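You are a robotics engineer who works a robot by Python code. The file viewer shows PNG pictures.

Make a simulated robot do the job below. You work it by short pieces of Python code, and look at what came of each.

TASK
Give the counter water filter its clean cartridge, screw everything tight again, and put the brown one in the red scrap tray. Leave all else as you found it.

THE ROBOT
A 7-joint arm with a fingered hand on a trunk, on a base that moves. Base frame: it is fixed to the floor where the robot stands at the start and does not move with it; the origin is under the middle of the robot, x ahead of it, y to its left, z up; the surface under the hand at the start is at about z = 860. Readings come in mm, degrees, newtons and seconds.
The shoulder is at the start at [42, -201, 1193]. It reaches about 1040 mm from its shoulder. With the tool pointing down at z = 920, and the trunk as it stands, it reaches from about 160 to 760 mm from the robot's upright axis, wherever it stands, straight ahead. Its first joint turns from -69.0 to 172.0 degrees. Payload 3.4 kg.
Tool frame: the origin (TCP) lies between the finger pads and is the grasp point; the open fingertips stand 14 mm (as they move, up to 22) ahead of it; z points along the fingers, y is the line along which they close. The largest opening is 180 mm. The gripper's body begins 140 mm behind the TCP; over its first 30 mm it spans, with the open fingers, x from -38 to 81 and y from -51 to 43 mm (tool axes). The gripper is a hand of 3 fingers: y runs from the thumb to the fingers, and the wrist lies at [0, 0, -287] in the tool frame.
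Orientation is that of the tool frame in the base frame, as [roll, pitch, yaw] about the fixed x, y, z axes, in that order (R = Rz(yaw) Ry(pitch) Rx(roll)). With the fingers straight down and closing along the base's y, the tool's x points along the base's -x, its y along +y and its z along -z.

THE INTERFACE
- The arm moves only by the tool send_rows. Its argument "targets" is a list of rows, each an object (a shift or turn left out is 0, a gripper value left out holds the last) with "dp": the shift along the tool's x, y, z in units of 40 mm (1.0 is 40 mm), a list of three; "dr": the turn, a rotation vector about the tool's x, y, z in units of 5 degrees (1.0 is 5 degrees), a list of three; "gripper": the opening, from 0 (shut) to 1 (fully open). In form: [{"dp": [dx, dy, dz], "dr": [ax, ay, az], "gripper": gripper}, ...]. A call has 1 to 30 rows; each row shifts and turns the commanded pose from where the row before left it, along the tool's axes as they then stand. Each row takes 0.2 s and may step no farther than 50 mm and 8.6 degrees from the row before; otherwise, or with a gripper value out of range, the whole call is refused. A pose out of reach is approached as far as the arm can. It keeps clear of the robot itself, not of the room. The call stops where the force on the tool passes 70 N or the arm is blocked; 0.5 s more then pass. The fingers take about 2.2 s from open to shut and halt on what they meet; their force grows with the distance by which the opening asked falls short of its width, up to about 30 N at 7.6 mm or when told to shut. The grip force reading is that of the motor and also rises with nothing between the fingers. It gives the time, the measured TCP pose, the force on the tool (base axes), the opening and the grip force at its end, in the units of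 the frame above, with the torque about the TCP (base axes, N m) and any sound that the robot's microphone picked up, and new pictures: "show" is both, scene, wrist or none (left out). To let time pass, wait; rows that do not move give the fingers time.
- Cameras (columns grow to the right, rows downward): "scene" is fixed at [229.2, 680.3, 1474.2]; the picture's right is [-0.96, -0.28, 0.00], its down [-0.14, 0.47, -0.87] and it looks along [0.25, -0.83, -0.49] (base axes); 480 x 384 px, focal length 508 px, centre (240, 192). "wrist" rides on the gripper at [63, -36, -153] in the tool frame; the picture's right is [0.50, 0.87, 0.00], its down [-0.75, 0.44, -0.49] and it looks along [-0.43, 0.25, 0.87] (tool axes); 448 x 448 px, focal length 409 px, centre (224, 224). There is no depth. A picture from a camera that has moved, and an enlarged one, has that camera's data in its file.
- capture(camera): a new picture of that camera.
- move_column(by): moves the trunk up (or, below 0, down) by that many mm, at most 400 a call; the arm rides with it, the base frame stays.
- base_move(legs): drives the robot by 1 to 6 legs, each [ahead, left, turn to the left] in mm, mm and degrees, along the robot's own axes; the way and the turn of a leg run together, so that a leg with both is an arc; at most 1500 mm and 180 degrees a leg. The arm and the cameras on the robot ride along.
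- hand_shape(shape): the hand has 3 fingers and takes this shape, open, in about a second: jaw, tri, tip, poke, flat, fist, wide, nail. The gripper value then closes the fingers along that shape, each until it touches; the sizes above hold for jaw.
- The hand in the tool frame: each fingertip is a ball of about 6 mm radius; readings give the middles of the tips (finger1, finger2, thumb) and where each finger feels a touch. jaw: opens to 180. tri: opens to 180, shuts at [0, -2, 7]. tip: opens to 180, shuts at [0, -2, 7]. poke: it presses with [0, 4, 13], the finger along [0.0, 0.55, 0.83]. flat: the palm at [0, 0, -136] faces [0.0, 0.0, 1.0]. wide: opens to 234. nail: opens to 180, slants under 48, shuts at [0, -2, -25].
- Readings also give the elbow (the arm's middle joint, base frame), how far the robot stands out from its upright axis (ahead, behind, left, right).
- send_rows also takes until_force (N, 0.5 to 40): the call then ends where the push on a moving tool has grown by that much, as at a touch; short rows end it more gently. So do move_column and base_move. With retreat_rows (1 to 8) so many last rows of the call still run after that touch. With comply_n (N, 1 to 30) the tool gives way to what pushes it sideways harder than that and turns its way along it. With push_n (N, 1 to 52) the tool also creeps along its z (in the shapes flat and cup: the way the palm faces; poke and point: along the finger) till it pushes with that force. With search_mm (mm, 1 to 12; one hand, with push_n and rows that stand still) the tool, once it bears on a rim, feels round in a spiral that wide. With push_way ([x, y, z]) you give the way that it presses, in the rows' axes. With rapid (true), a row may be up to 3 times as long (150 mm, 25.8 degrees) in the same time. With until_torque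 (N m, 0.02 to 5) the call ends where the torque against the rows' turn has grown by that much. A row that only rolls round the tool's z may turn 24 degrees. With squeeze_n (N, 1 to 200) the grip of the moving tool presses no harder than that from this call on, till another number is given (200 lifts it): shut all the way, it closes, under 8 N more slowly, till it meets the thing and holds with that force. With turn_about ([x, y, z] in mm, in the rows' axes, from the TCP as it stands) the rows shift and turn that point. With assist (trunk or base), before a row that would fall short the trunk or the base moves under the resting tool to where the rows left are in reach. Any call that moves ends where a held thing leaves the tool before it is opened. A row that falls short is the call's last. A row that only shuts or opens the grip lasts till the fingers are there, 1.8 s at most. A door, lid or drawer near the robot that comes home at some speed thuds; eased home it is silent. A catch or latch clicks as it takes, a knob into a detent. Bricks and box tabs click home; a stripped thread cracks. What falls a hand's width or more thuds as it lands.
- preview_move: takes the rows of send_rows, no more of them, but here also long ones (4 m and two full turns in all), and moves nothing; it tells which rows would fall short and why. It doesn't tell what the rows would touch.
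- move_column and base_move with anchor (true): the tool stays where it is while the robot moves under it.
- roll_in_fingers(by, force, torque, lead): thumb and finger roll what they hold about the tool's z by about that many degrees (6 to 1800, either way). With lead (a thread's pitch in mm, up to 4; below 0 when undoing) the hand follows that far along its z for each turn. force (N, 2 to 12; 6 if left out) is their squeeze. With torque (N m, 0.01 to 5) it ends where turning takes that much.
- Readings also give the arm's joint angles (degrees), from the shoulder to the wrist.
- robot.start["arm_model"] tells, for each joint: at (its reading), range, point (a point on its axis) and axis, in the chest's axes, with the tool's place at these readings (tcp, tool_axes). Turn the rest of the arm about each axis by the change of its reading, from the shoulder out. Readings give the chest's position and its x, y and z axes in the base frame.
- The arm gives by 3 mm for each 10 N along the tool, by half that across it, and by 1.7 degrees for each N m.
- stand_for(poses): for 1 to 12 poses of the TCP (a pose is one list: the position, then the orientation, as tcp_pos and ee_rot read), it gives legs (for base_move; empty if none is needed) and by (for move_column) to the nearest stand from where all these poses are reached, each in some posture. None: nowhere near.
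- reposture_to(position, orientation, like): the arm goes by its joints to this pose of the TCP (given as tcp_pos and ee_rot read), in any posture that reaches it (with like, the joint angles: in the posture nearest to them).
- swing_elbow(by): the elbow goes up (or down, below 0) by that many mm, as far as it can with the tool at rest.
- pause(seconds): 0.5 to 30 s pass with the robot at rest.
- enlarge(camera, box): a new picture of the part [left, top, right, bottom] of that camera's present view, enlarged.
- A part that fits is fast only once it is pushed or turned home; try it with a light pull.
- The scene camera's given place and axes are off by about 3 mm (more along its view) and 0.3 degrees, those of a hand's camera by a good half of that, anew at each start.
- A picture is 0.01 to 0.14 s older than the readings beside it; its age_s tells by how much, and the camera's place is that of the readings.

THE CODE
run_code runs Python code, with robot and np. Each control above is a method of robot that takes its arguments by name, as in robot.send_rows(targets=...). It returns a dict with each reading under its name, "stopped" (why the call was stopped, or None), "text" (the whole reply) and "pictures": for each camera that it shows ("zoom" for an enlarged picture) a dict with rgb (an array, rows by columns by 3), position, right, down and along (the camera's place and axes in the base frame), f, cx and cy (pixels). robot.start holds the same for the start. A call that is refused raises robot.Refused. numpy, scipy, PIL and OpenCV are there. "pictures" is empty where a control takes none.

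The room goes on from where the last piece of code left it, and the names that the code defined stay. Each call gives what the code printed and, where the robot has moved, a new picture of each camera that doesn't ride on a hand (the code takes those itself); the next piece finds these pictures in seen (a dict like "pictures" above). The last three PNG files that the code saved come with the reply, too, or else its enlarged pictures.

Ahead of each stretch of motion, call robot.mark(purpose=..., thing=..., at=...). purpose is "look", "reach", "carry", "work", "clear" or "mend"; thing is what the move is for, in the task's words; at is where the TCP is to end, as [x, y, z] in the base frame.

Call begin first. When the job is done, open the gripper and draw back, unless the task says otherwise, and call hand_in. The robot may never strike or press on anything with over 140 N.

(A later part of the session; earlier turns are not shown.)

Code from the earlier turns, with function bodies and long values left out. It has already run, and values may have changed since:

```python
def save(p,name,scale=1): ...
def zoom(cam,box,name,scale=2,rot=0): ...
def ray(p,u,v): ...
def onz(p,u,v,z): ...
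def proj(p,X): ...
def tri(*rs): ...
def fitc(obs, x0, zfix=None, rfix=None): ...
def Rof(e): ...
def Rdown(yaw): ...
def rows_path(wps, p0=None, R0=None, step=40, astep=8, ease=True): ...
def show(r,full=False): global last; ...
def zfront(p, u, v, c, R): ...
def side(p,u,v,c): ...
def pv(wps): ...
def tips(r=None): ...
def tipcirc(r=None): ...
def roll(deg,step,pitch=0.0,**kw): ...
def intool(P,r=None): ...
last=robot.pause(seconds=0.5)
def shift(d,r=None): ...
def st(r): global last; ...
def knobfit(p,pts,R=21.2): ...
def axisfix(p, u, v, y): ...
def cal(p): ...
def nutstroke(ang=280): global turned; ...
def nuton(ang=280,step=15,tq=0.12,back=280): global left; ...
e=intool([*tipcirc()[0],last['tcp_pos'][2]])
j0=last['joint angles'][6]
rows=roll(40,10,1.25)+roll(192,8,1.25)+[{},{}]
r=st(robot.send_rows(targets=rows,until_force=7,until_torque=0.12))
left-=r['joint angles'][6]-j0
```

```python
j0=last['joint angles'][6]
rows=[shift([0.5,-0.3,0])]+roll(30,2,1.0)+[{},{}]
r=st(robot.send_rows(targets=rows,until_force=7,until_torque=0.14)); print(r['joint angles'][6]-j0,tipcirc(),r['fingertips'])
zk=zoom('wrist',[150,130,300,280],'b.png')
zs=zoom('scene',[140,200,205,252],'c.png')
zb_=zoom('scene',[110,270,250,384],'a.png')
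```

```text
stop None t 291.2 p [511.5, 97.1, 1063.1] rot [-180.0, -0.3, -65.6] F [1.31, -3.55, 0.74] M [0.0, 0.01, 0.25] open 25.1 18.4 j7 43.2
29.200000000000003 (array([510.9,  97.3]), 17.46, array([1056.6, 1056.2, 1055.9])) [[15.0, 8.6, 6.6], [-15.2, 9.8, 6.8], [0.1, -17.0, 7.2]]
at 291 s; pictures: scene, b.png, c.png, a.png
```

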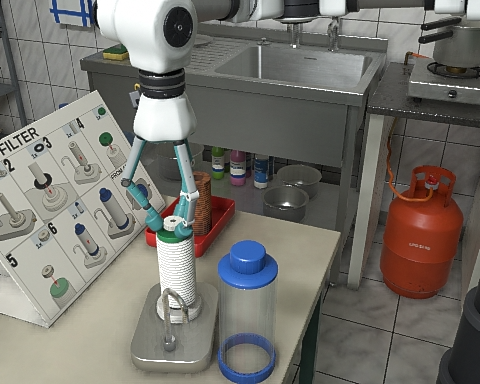

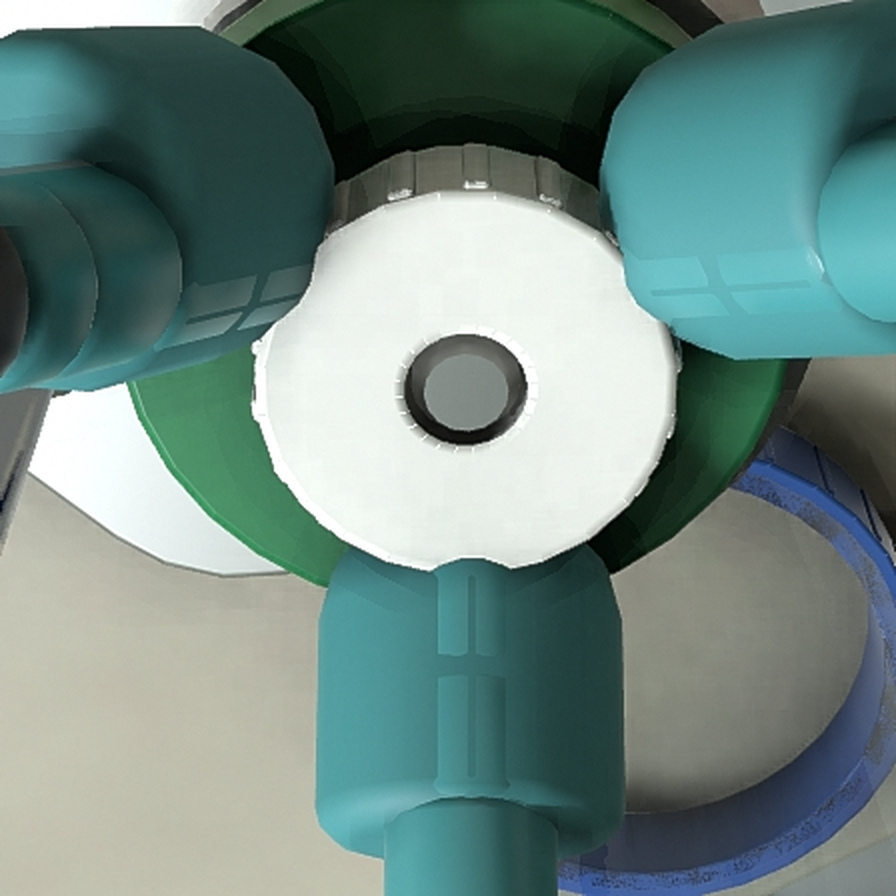

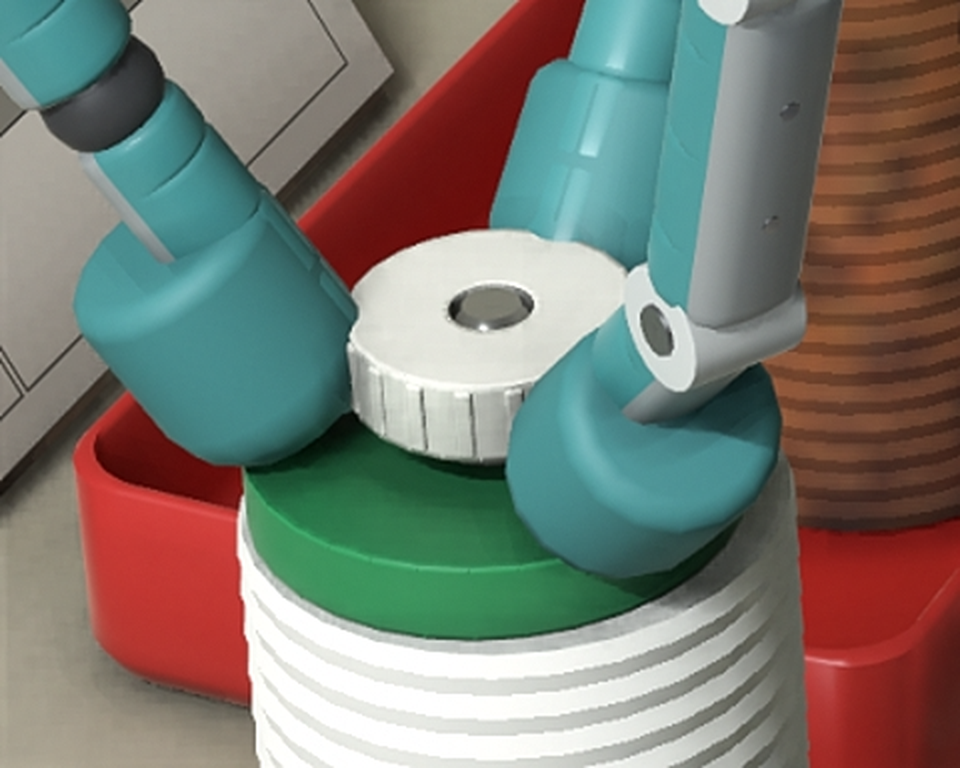

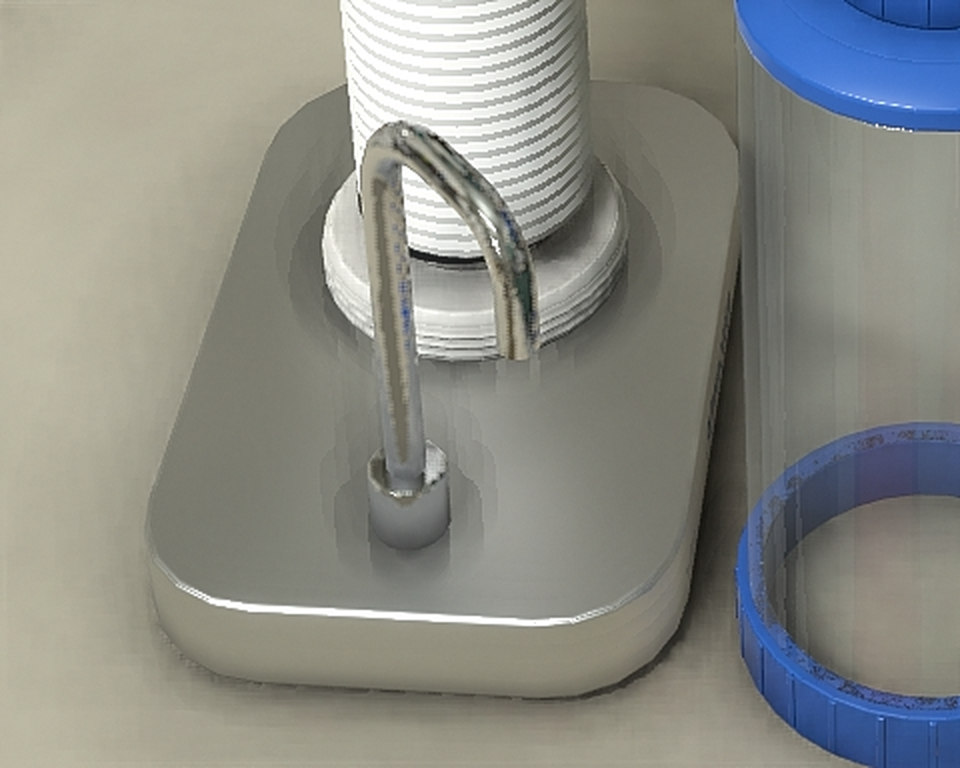

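```python
zs0=zoom('scene',[158,212,188,236],'a.png')
j0=last['joint angles'][6]
rows=[dict(shift([0.3,-0.8,0]),gripper=0.0)]+roll(10,1.25,1.0)+[{},{}]
r=st(robot.send_rows(targets=rows,until_force=7,until_torque=0.15,squeeze_n=24)); print(r['joint angles'][6]-j0,tipcirc(),r['fingertips'])
zs=zoom('scene',[158,212,188,236],'b.png')
zk=zoom('wrist',[150,130,300,280],'c.png')
```

```text
stop None t 293.6 p [511.6, 94.9, 1062.9] rot [-179.9, -0.1, -75.4] F [1.47, -3.18, 0.33] M [0.02, 0.02, 0.24] open 25.7 24.1 j7 53.0
9.799999999999997 (array([510.3,  95.3]), 16.91, array([1057.7, 1056.1, 1057.2])) [[14.4, 8.8, 5.2], [-15.2, 9.8, 6.8], [0.8, -15.7, 5.7]]
at 294 s; pictures: scene, a.png, b.png, c.png
```

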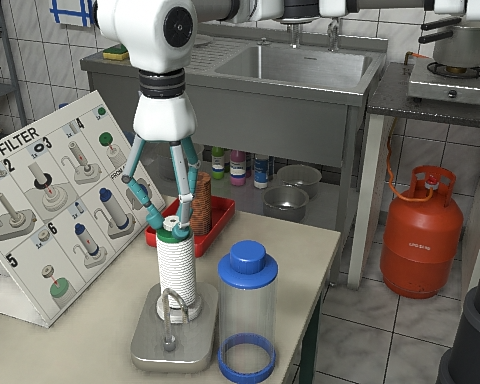

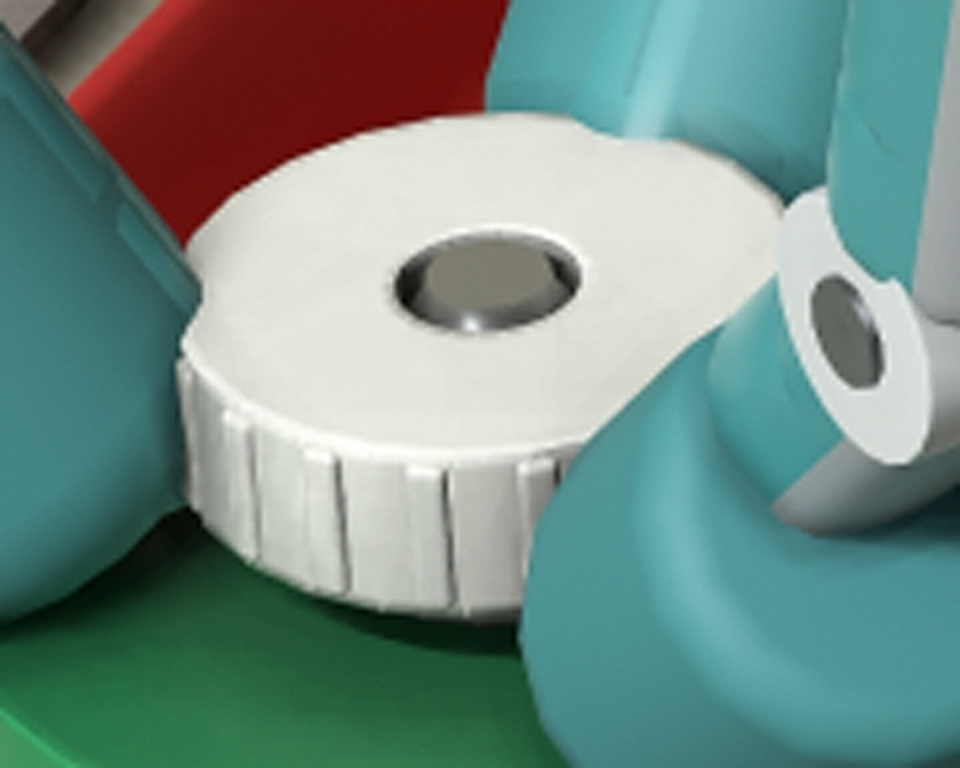

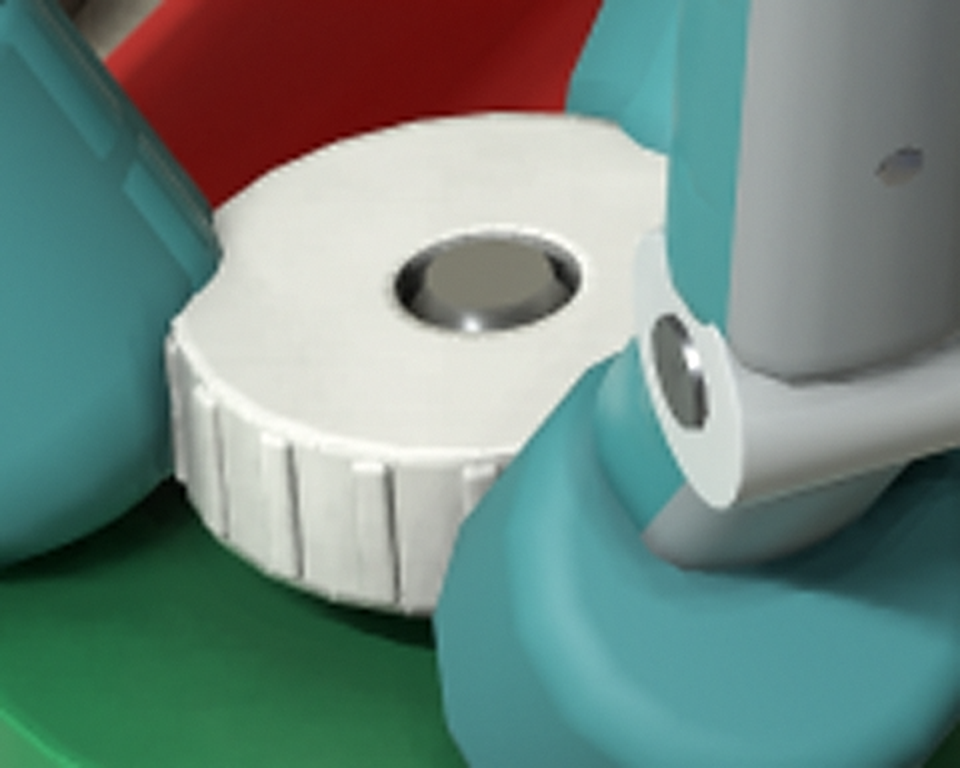

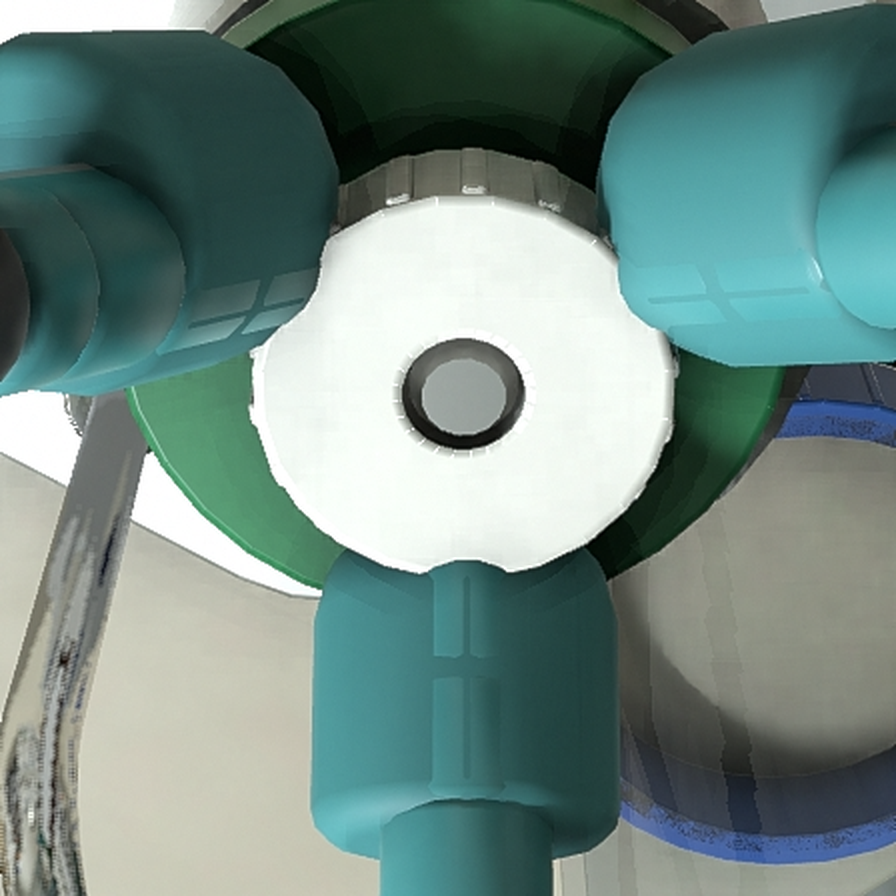

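```python
j0=last['joint angles'][6]
rows=[shift([0.3,-0.8,0])]+roll(40,2,1.0)+[{},{}]
r=st(robot.send_rows(targets=rows,until_force=7,until_torque=0.12)); print(r['joint angles'][6]-j0,tipcirc(),r['fingertips'])
zs=zoom('scene',[158,212,188,236],'b.png')
zk=zoom('wrist',[150,130,300,280],'c.png')
zb_=zoom('scene',[110,270,250,384],'a.png')
```

```text
stop stopped in row 20: the torque grew by the amount asked; the commanded pose is now the measured one t 300.4 p [512.5, 93.2, 1062.4] rot [-179.8, -0.1, -110.1] F [-0.2, -0.2, 0.2] M [0.01, 0.01, 0.33] open 25.6 24.3 j7 87.6
  > stopped in row 20: the torque grew by the amount asked; the commanded pose is now the measured one
34.599999999999994 (array([511.7,  94.1]), 16.87, array([1057.2, 1054.9, 1056.8])) [[14.4, 8.8, 5.2], [-14.5, 10.7, 7.4], [0.8, -15.7, 5.7]]
at 300 s; pictures: scene, b.png, c.png, a.png
```

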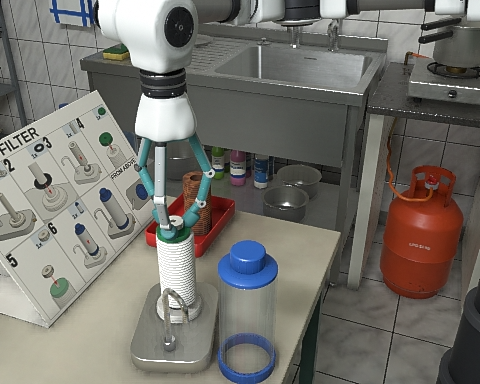

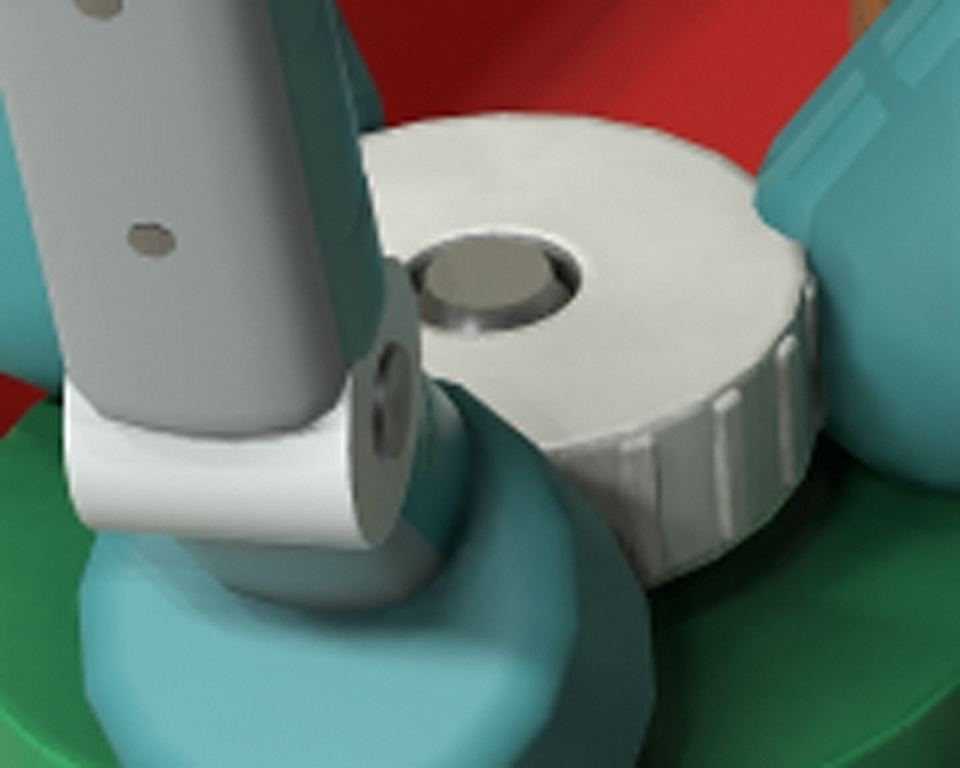

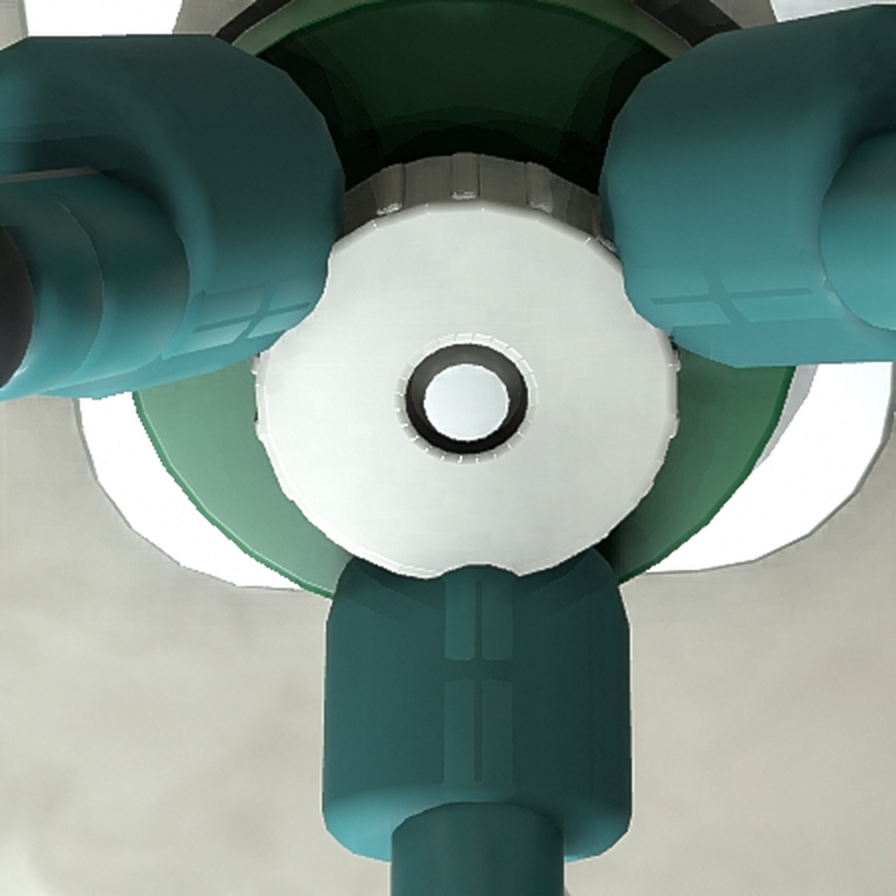

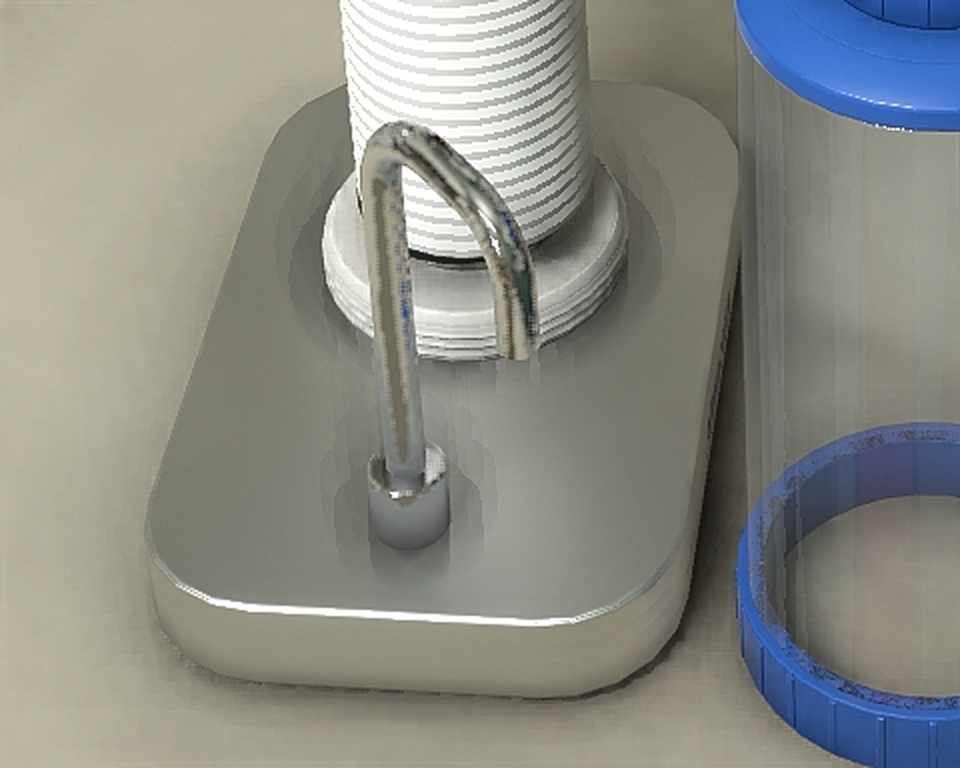

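```python
robot.mark(purpose='clear',thing='knurled nut',at=[511,95,1095])
p=np.array(last['tcp_pos'])
r=st(robot.send_rows(targets=[{'gripper':0.26}]+rows_path([(p+[0,0,32],Rdown(-95),0.34,16)])))
zn2=zoom('scene',[140,200,205,252],'c.png')
robot.mark(purpose='reach',thing='filter housing',at=[377,150,1071])
rows=rows_path([((455,118,1112),Rdown(-45),0.38),((390,145,1114),Rdown(5),0.38),((377.3,150.3,1100),Rdown(25),0.38)],astep=8.5)
r=st(robot.send_rows(targets=rows+[{},{},{}])); print(r['chest position'])
zk=zoom('wrist',[140,100,310,270],'a.png')
```

```text
stop None t 302.5 p [510.9, 94.4, 1094.1] rot [-179.8, 0.1, -95.0] F [-0.1, -0.7, -0.1] M [0.01, 0.02, 0.0] open 61.1 0.3 j7 72.9
stop None t 306.7 p [377.6, 150.1, 1098.4] rot [179.9, 0.1, 24.4] F [-0.14, -0.13, -0.18] M [0.02, -0.01, 0.03] open 68.8 0.1 j7 -24.7
[5.3, -1.9, 1371.6]
at 307 s; pictures: scene, c.png, a.png
```

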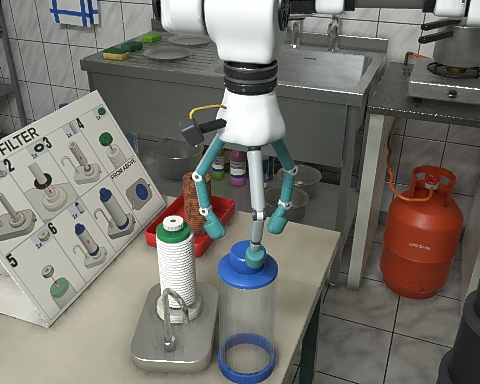

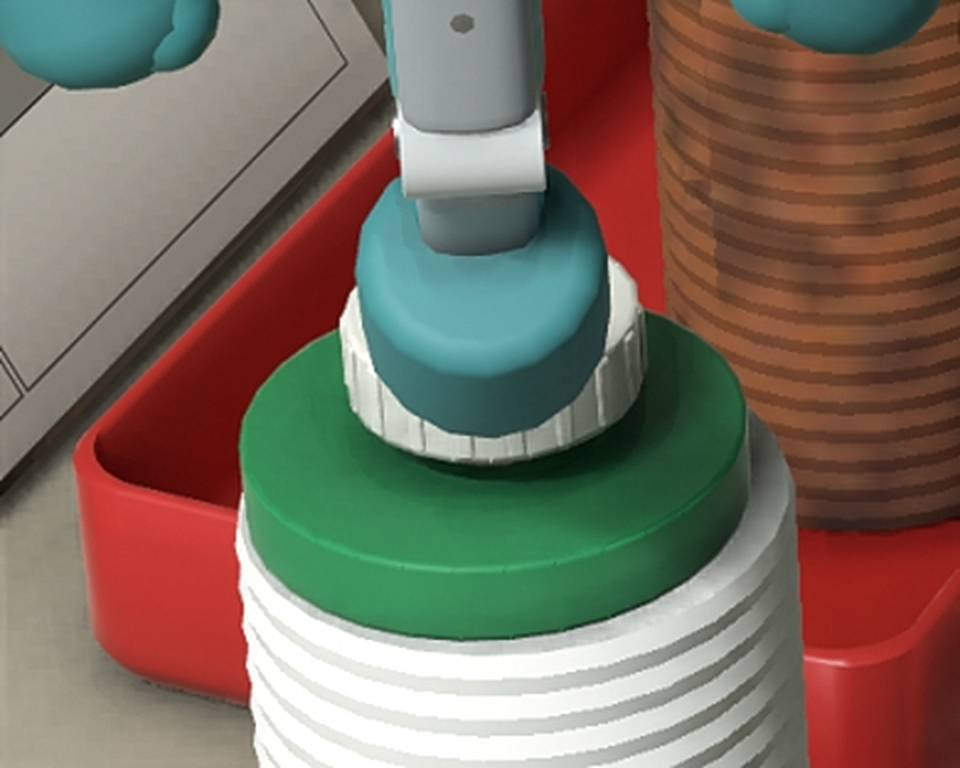

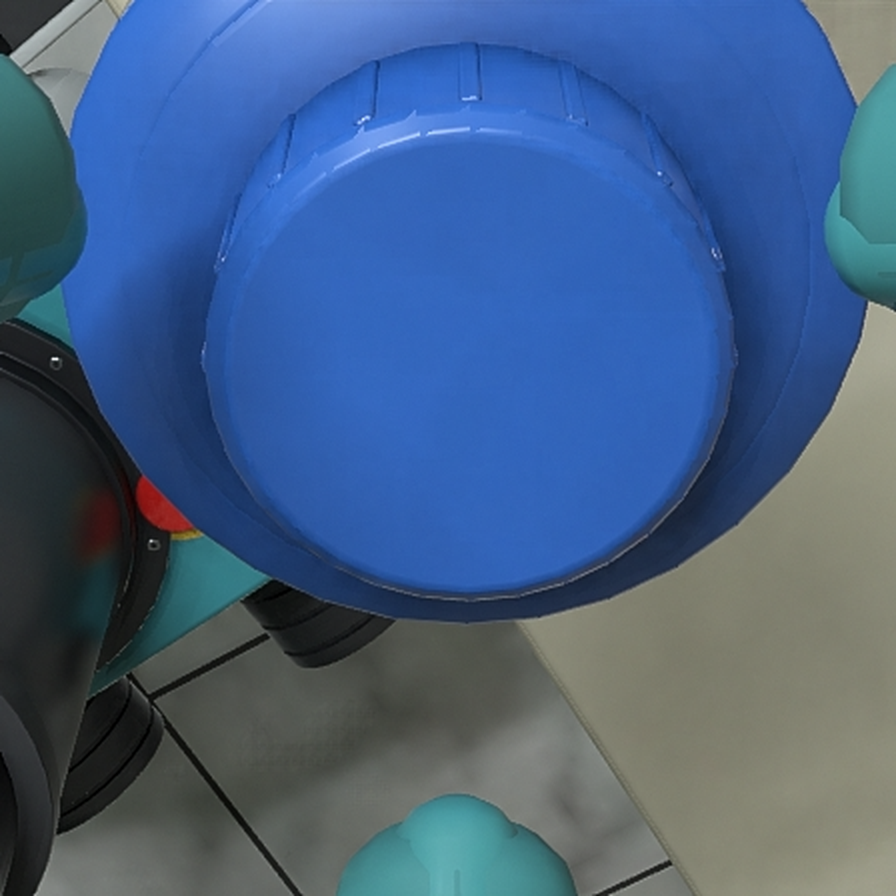

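```python
f=fitc([(cal(zk),[(205,355),(735,355),(470,600),(295,545),(645,543),(222,270),(718,270),(470,108)])],[377,150,1072,24],zfix=1072); print(f)
fl=fitc([(cal(zk),[(470,622),(738,524),(200,535),(864,330),(70,330),(815,10),(130,10)])],[377,150,1072,41],zfix=1045); print(fl)
A=f[0][:2]
rows=rows_path([((*A,1085),Rdown(33),0.36,14),((*A,1070.5),Rdown(41),0.34,8)])
r=st(robot.send_rows(targets=rows+[{},{},{}])); print(tipcirc())
zk=zoom('wrist',[150,130,300,280],'a.png')
```

```text
(array([ 376.2,  148.6, 1072. ,   23.7]), array([-0. ,  0. , -0.3,  0.2,  0.2, -0. , -0.1, -0. ]))
(array([ 376.4,  148.8, 1072. ,   41.1]), array([-0.2, -0.1,  0.4, -0.1, -0. ,  0.2, -0.3]))
stop None t 308.2 p [376.8, 149.2, 1071.0] rot [-179.9, 0.3, 41.0] F [0.07, -0.24, 0.09] M [-0.03, -0.02, 0.01] open 61.1 0.0 j7 -41.5
(array([376.7, 149.1]), 37.48, array([1064. , 1064.5, 1063.8]))
at 308 s; pictures: scene, a.png
```

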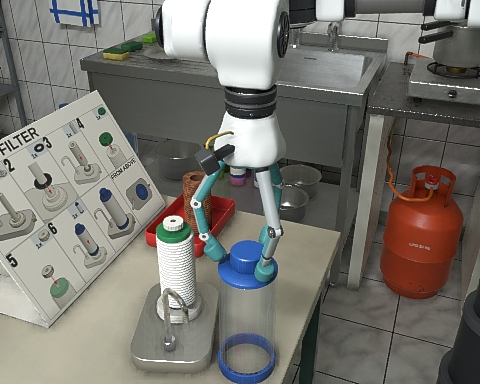

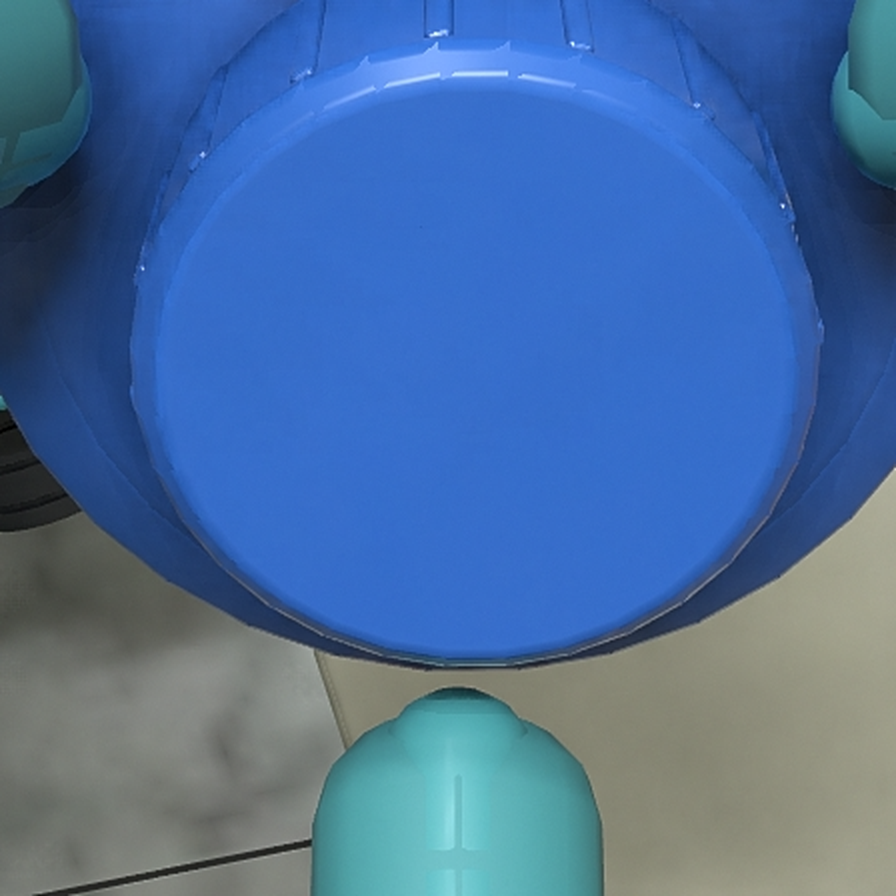

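```python
f=fitc([(cal(zk),[(133,365),(821,365),(477,667),(250,590),(700,590),(477,38)])],[377,150,1072,24],zfix=1072); print(f)
d=np.r_[f[0][:2]-np.array(last['tcp_pos'][:2]),0]; print(d)
r=st(robot.send_rows(targets=[shift(d*0.8),{'gripper':0.0},{},{}],squeeze_n=25)); print(tipcirc(),r.get('touch'))
zk0=zoom('wrist',[150,130,300,280],'a.png')
assert 40<r['opening']<49
robot.mark(purpose='carry',thing='filter housing',at=[510.5,96,1107])
p=np.array(last['tcp_pos'])
rows=rows_path([(p+[0,0,20],None,None,10),((378,149,1240),Rdown(80),None,32),((400,140,1292),Rdown(96),None,30),((470,112,1302),Rdown(118),None,26),((503,99,1298),Rdown(126),None,18),((510.5,96,1288),Rdown(128),None,8)])
print(len(rows),robot.preview_move(targets=rows)['text'])
r=st(robot.send_rows(targets=rows+[{},{},{},{},{}])); print(r['chest position'],tipcirc())
zs=zoom('scene',[125,170,225,250],'b.png')
zs2=zoom('scene',[100,40,260,220],'c.png')
```

```text
(array([ 376.4,  150.7, 2218.5,   23.5]), array([-0.1, -0. ,  0.1,  0. , -0. ,  0.1]))
[-0.4  1.5  0. ]
stop None t 310.0 p [375.7, 149.3, 1071.8] rot [-180.0, 0.2, 41.0] F [-0.4, -0.15, 0.01] M [-0.03, -0.07, 0.0] open 42.5 24.9 j7 -41.3
(array([379.2, 147.5]), 26.82, array([1064.6, 1064.9, 1065.4])) [[22.7, 13.4, 7.3], [-19.8, 13.1, 6.7], [0.8, -20.1, 5.9]]
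16 every row is in reach
fingertips at the last pose, as now bent (base frame): [[508.0, 127.0, 1281.0], [537.0, 88.0, 1281.0], [494.0, 84.0, 1282.0]]
stop None t 315.0 p [510.7, 95.8, 1288.7] rot [179.6, 0.0, 128.1] F [0.08, 0.03, -2.97] M [-0.03, -0.01, -0.01] open 42.5 25.5 j7 -153.6
[5.1, -3.0, 1374.1] (array([512. ,  99.2]), 26.21, array([1282.2, 1281.5, 1282.1]))
at 315 s; pictures: scene, a.png, b.png, c.png
```

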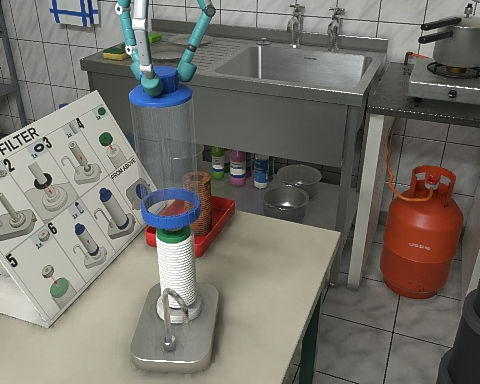

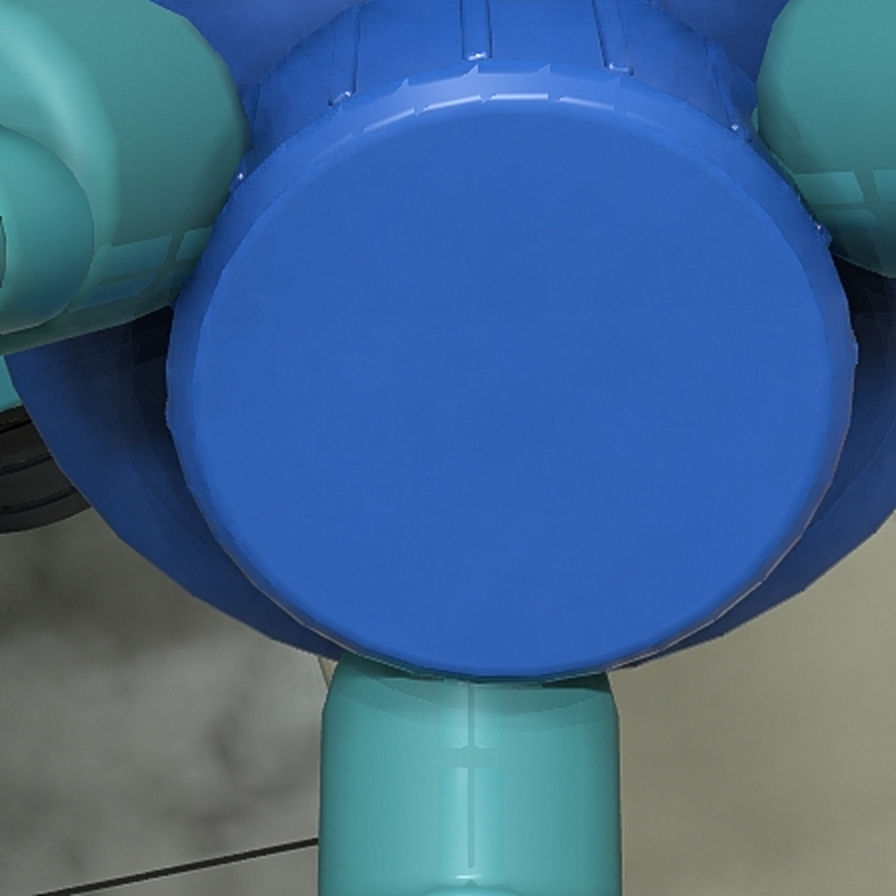

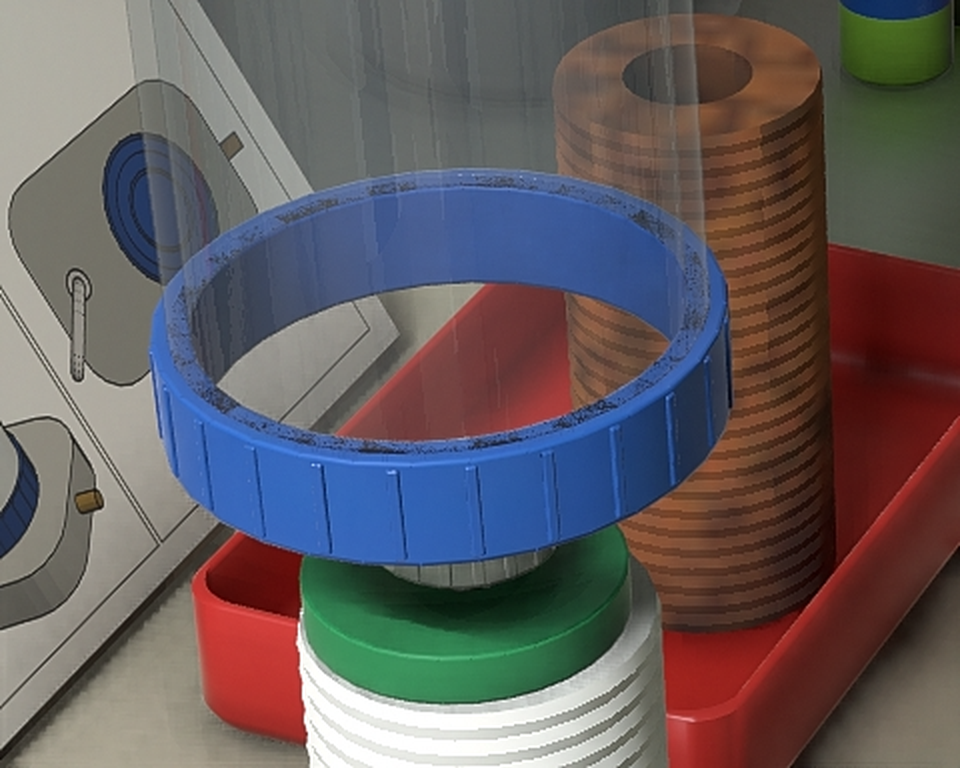

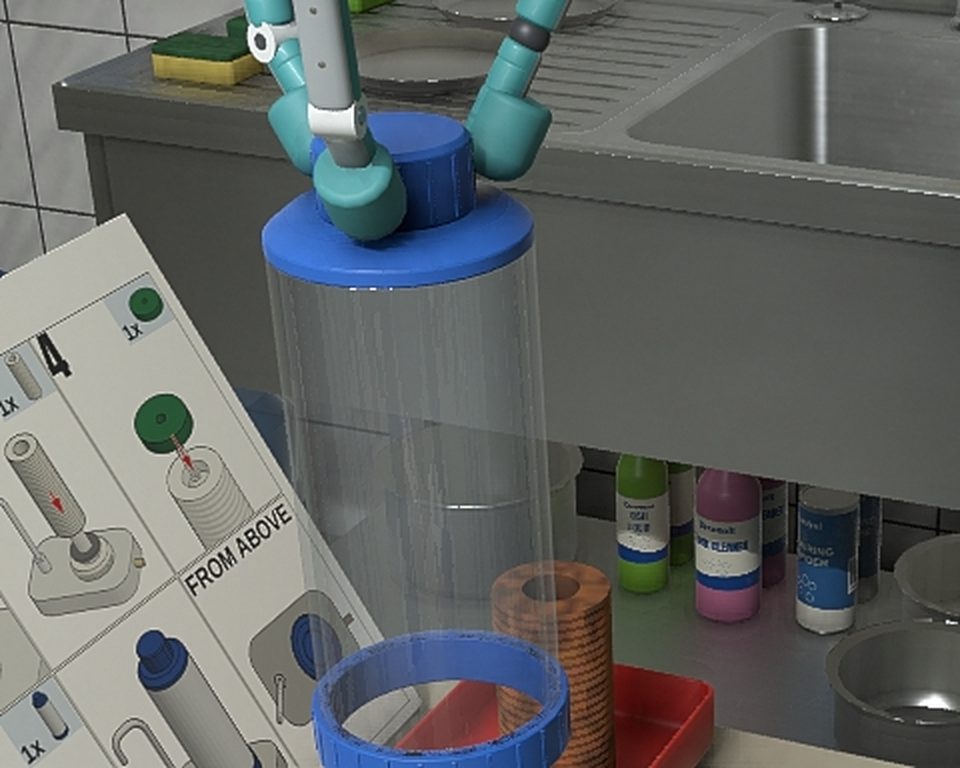

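```python
zbot=last['tcp_pos'][2]-211.8
print('ring bottom',fitc([(zs,[(420,566),(300,552),(560,547),(210,512),(660,501),(163,440),(722,420)])],[507,95,1077,43],zfix=zbot))
print('ring inner bottom',fitc([(zs,[(470,283),(350,298),(600,298),(250,352),(660,328)])],[507,95,1077,38],zfix=zbot))
print('ring top',fitc([(zs,[(151,340),(728,300),(450,169),(410,462),(250,207),(640,202)])],[507,95,1077,43],zfix=zbot+18.5))
print('flange',fitc([(zs2,[(263,243),(534,228),(385,287),(300,275),(480,272)])],[507,95,1257,41],zfix=zbot+180))
zk=zoom('wrist',[150,130,300,280],'a.png')
rr=robot.capture(camera='wrist'); save(rr['pictures']['wrist'],'b.png',2)
```

```text
ring bottom (array([ 506.5,   99. , 1142.3,   42.8]), array([-0.1, -0.3,  0.3, -0.2,  0.2,  0.3, -0.3]))
ring inner bottom (array([ 506.1,   97. , 1084.9,   37.5]), array([-0.6,  0.6,  0.1, -0.2,  0.1]))
ring top (array([ 507. ,   98.9, 1077. ,   43.6]), array([-0.9,  0.6, -0.6,  0.1,  1.4, -0.7]))
flange (array([ 506.8,  102. , 1255.7,   40.9]), array([ 0.1,  0.2,  1. , -0.5, -0.8]))
at 315 s; pictures: a.png, b.png
```

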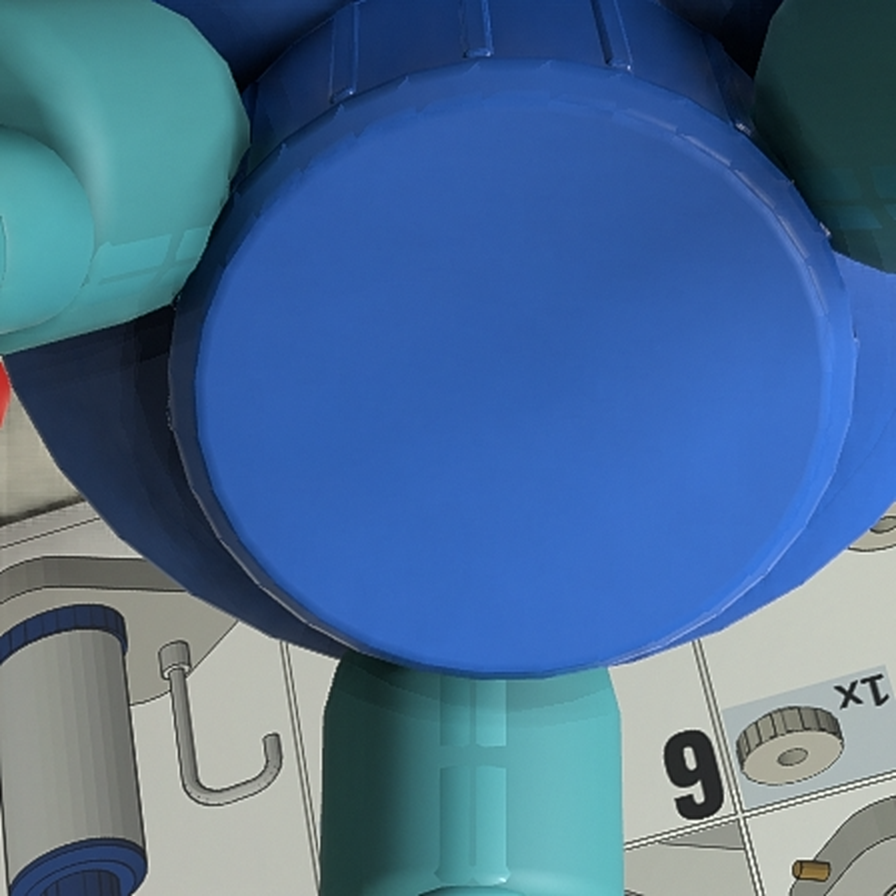

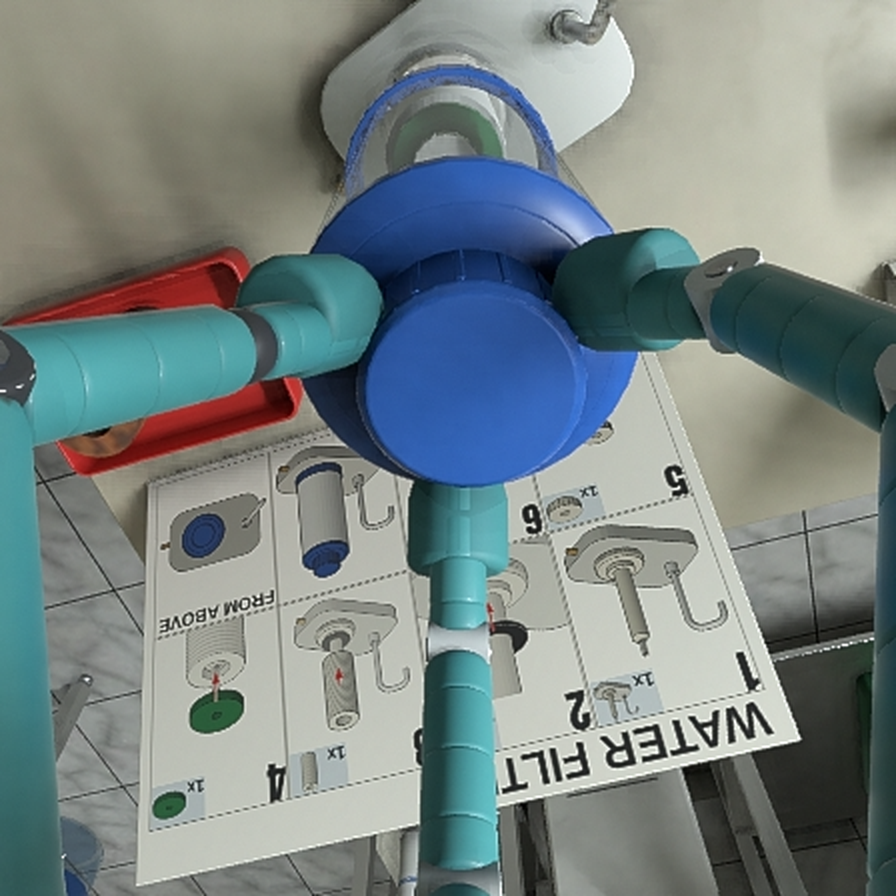

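```python
p=np.array(last['tcp_pos'])
rows=rows_path([(p+[-0.6,-3.2,-12],None,None,6),(p+[-0.6,-3.2,-60],None,None,12),(p+[-0.6,-3.2,-150],None,None,18),(p+[-0.6,-3.2,-164],None,None,7)])
r=st(robot.send_rows(targets=rows+[{},{},{},{}])); print(r['chest position'],tipcirc())
zs=zoom('scene',[135,265,225,337],'b.png')
zs2=zoom('scene',[125,165,225,245],'c.png')
zk=zoom('wrist',[160,15,290,145],'a.png')
```

```text
stop None t 318.6 p [510.7, 95.4, 1122.5] rot [179.6, 0.0, 128.1] F [-0.07, -0.06, -2.78] M [0.0, 0.01, -0.02] open 42.5 24.8 j7 -150.1
[6.2, -1.8, 1372.5] (array([511.9,  98. ]), 26.96, array([1115. , 1115.7, 1116.4]))
at 319 s; pictures: scene, b.png, c.png, a.png
```

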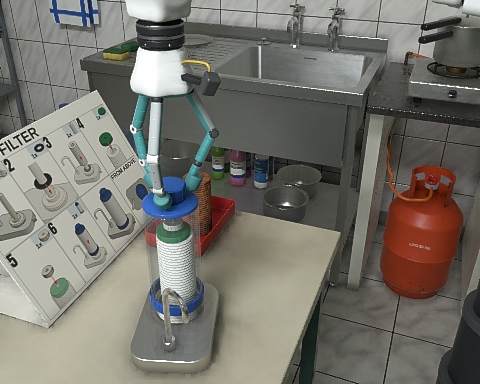

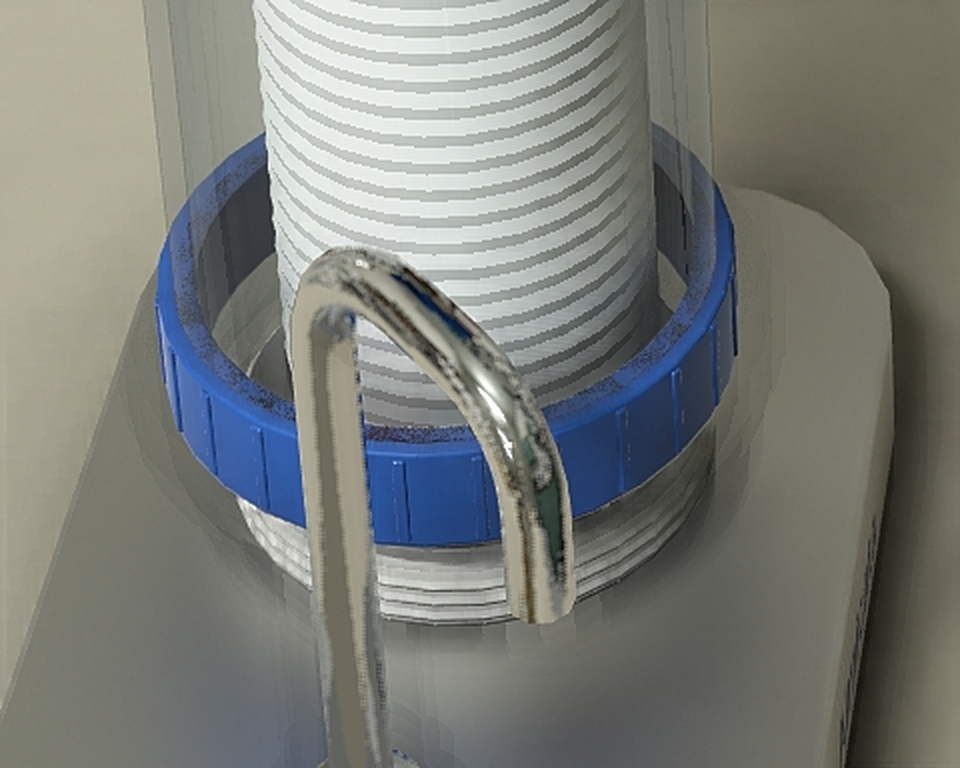

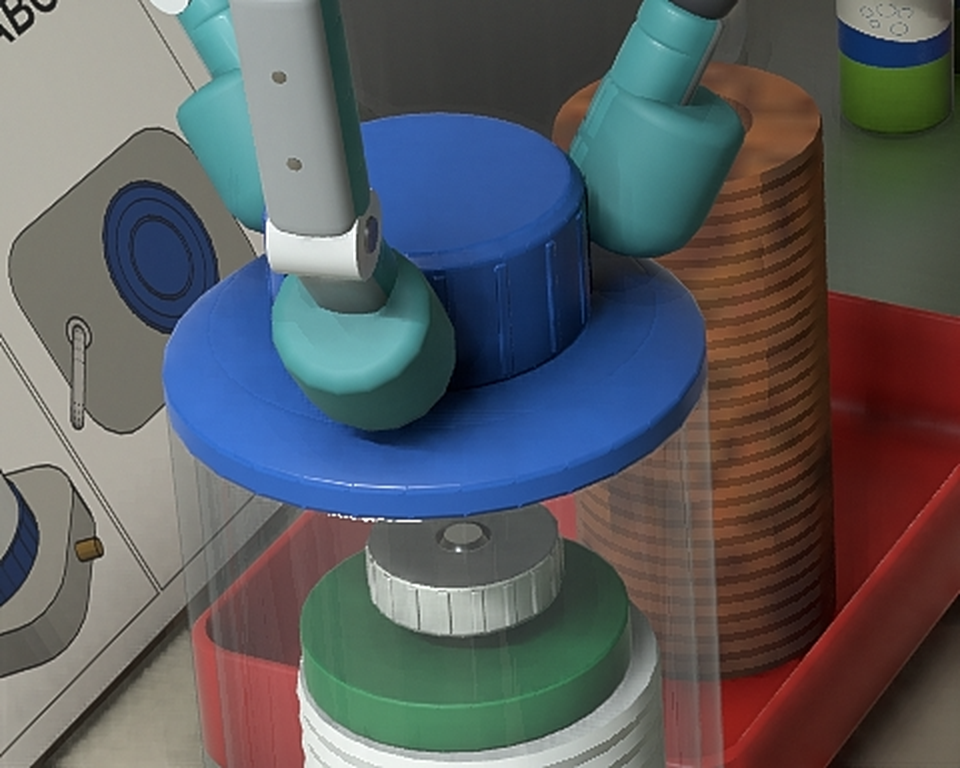

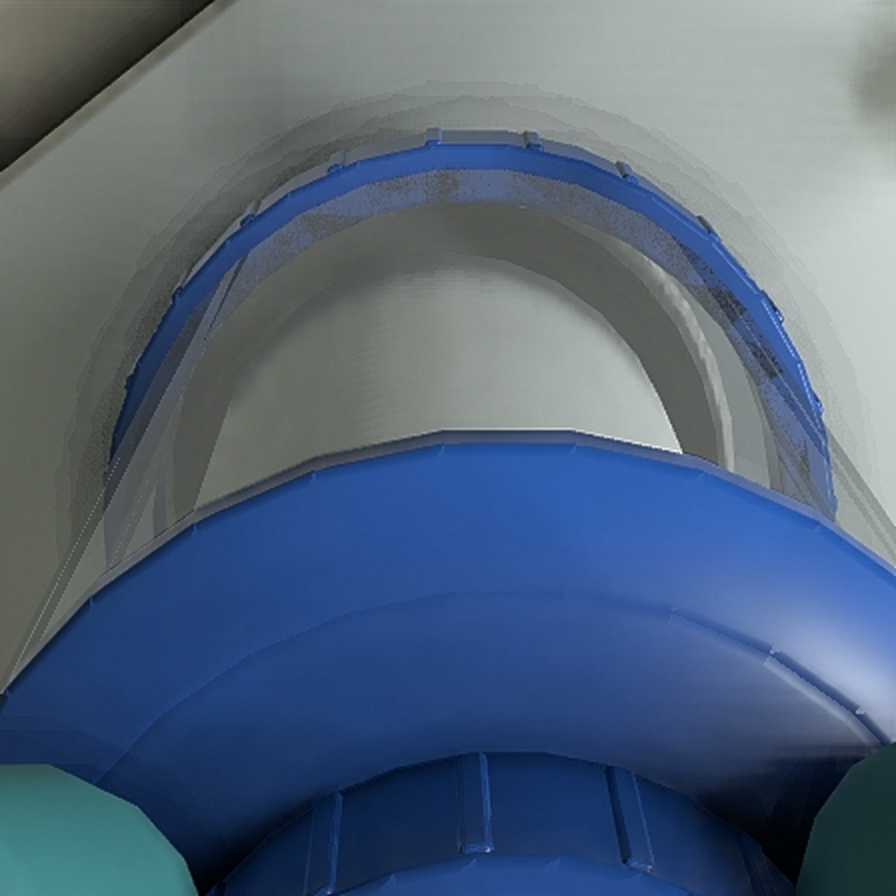

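```python
zbot=last['tcp_pos'][2]-211.8; print(zbot)
rb=fitc([(zs,[(440,546),(265,508),(215,472),(625,492),(680,452),(180,430),(720,400)])],[507,95,910,43],zfix=zbot); print('ring bottom',rb)
print('ring sides',side(zs,157,300,(507,95)),side(zs,736,250,(507,95)))
bb=fitc([(zs,[(460,624),(382,616),(575,605),(290,570),(660,555),(700,500),(245,520)])],[507,95,889,36],zfix=888.7); print('boss foot',bb)
print('flange',fitc([(zs2,[(165,375),(705,345),(420,516),(250,487),(600,480)])],[507,95,1090,41],zfix=zbot+179.5))
```

```text
910.7
ring bottom (array([509.2,  95.6, 885.7,  43.5]), array([ 0.3, -0.2, -0.3, -0.1,  0. ,  0.3, -0. ]))
ring sides (array([547.1, 117.7, 928.8]), np.float64(46.09174716646813)) (array([468.4,  79.6, 926.5]), np.float64(41.581449289485086))
boss foot (array([506.7,  95. , 889. ,  37. ]), array([-0.1, -0.1,  0.4, -0.5,  0.2, -0.4,  0.5]))
flange (array([ 508.7,   95.2, 1088.8,   41.3]), array([ 0.3, -0.3, -0.1, -0.4,  0.5]))
at 319 s; pictures: none, as the robot has not moved
```

```python
r=st(robot.send_rows(targets=[shift([-1.2,-0.3,-1.5]),shift([-1.0,-0.2,-1.5])]+[shift([0,0,-1.5])]*12,until_force=4)); print(tipcirc())
zs=zoom('scene',[135,265,225,337],'b.png')
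zs2=zoom('scene',[125,165,225,245],'c.png')
```

```text
stop stopped in row 12: the force on the tool changed by as much as was asked; the commanded pose now lies on the row's line, as far along as the tool got t 321.6 p [508.6, 92.9, 1108.3] rot [179.7, 0.0, 128.0] F [2.3, -1.1, -3.3] M [-0.04, 0.01, -0.07] open 42.7 24.9 j7 -149.7
  > stopped in row 12: the force on the tool changed by as much as was asked; the commanded pose now lies on the row's line, as far along as the tool got
(array([509.6,  95.2]), 26.7, array([1102.2, 1102.5, 1102.3]))
at 322 s; pictures: scene, b.png, c.png
```

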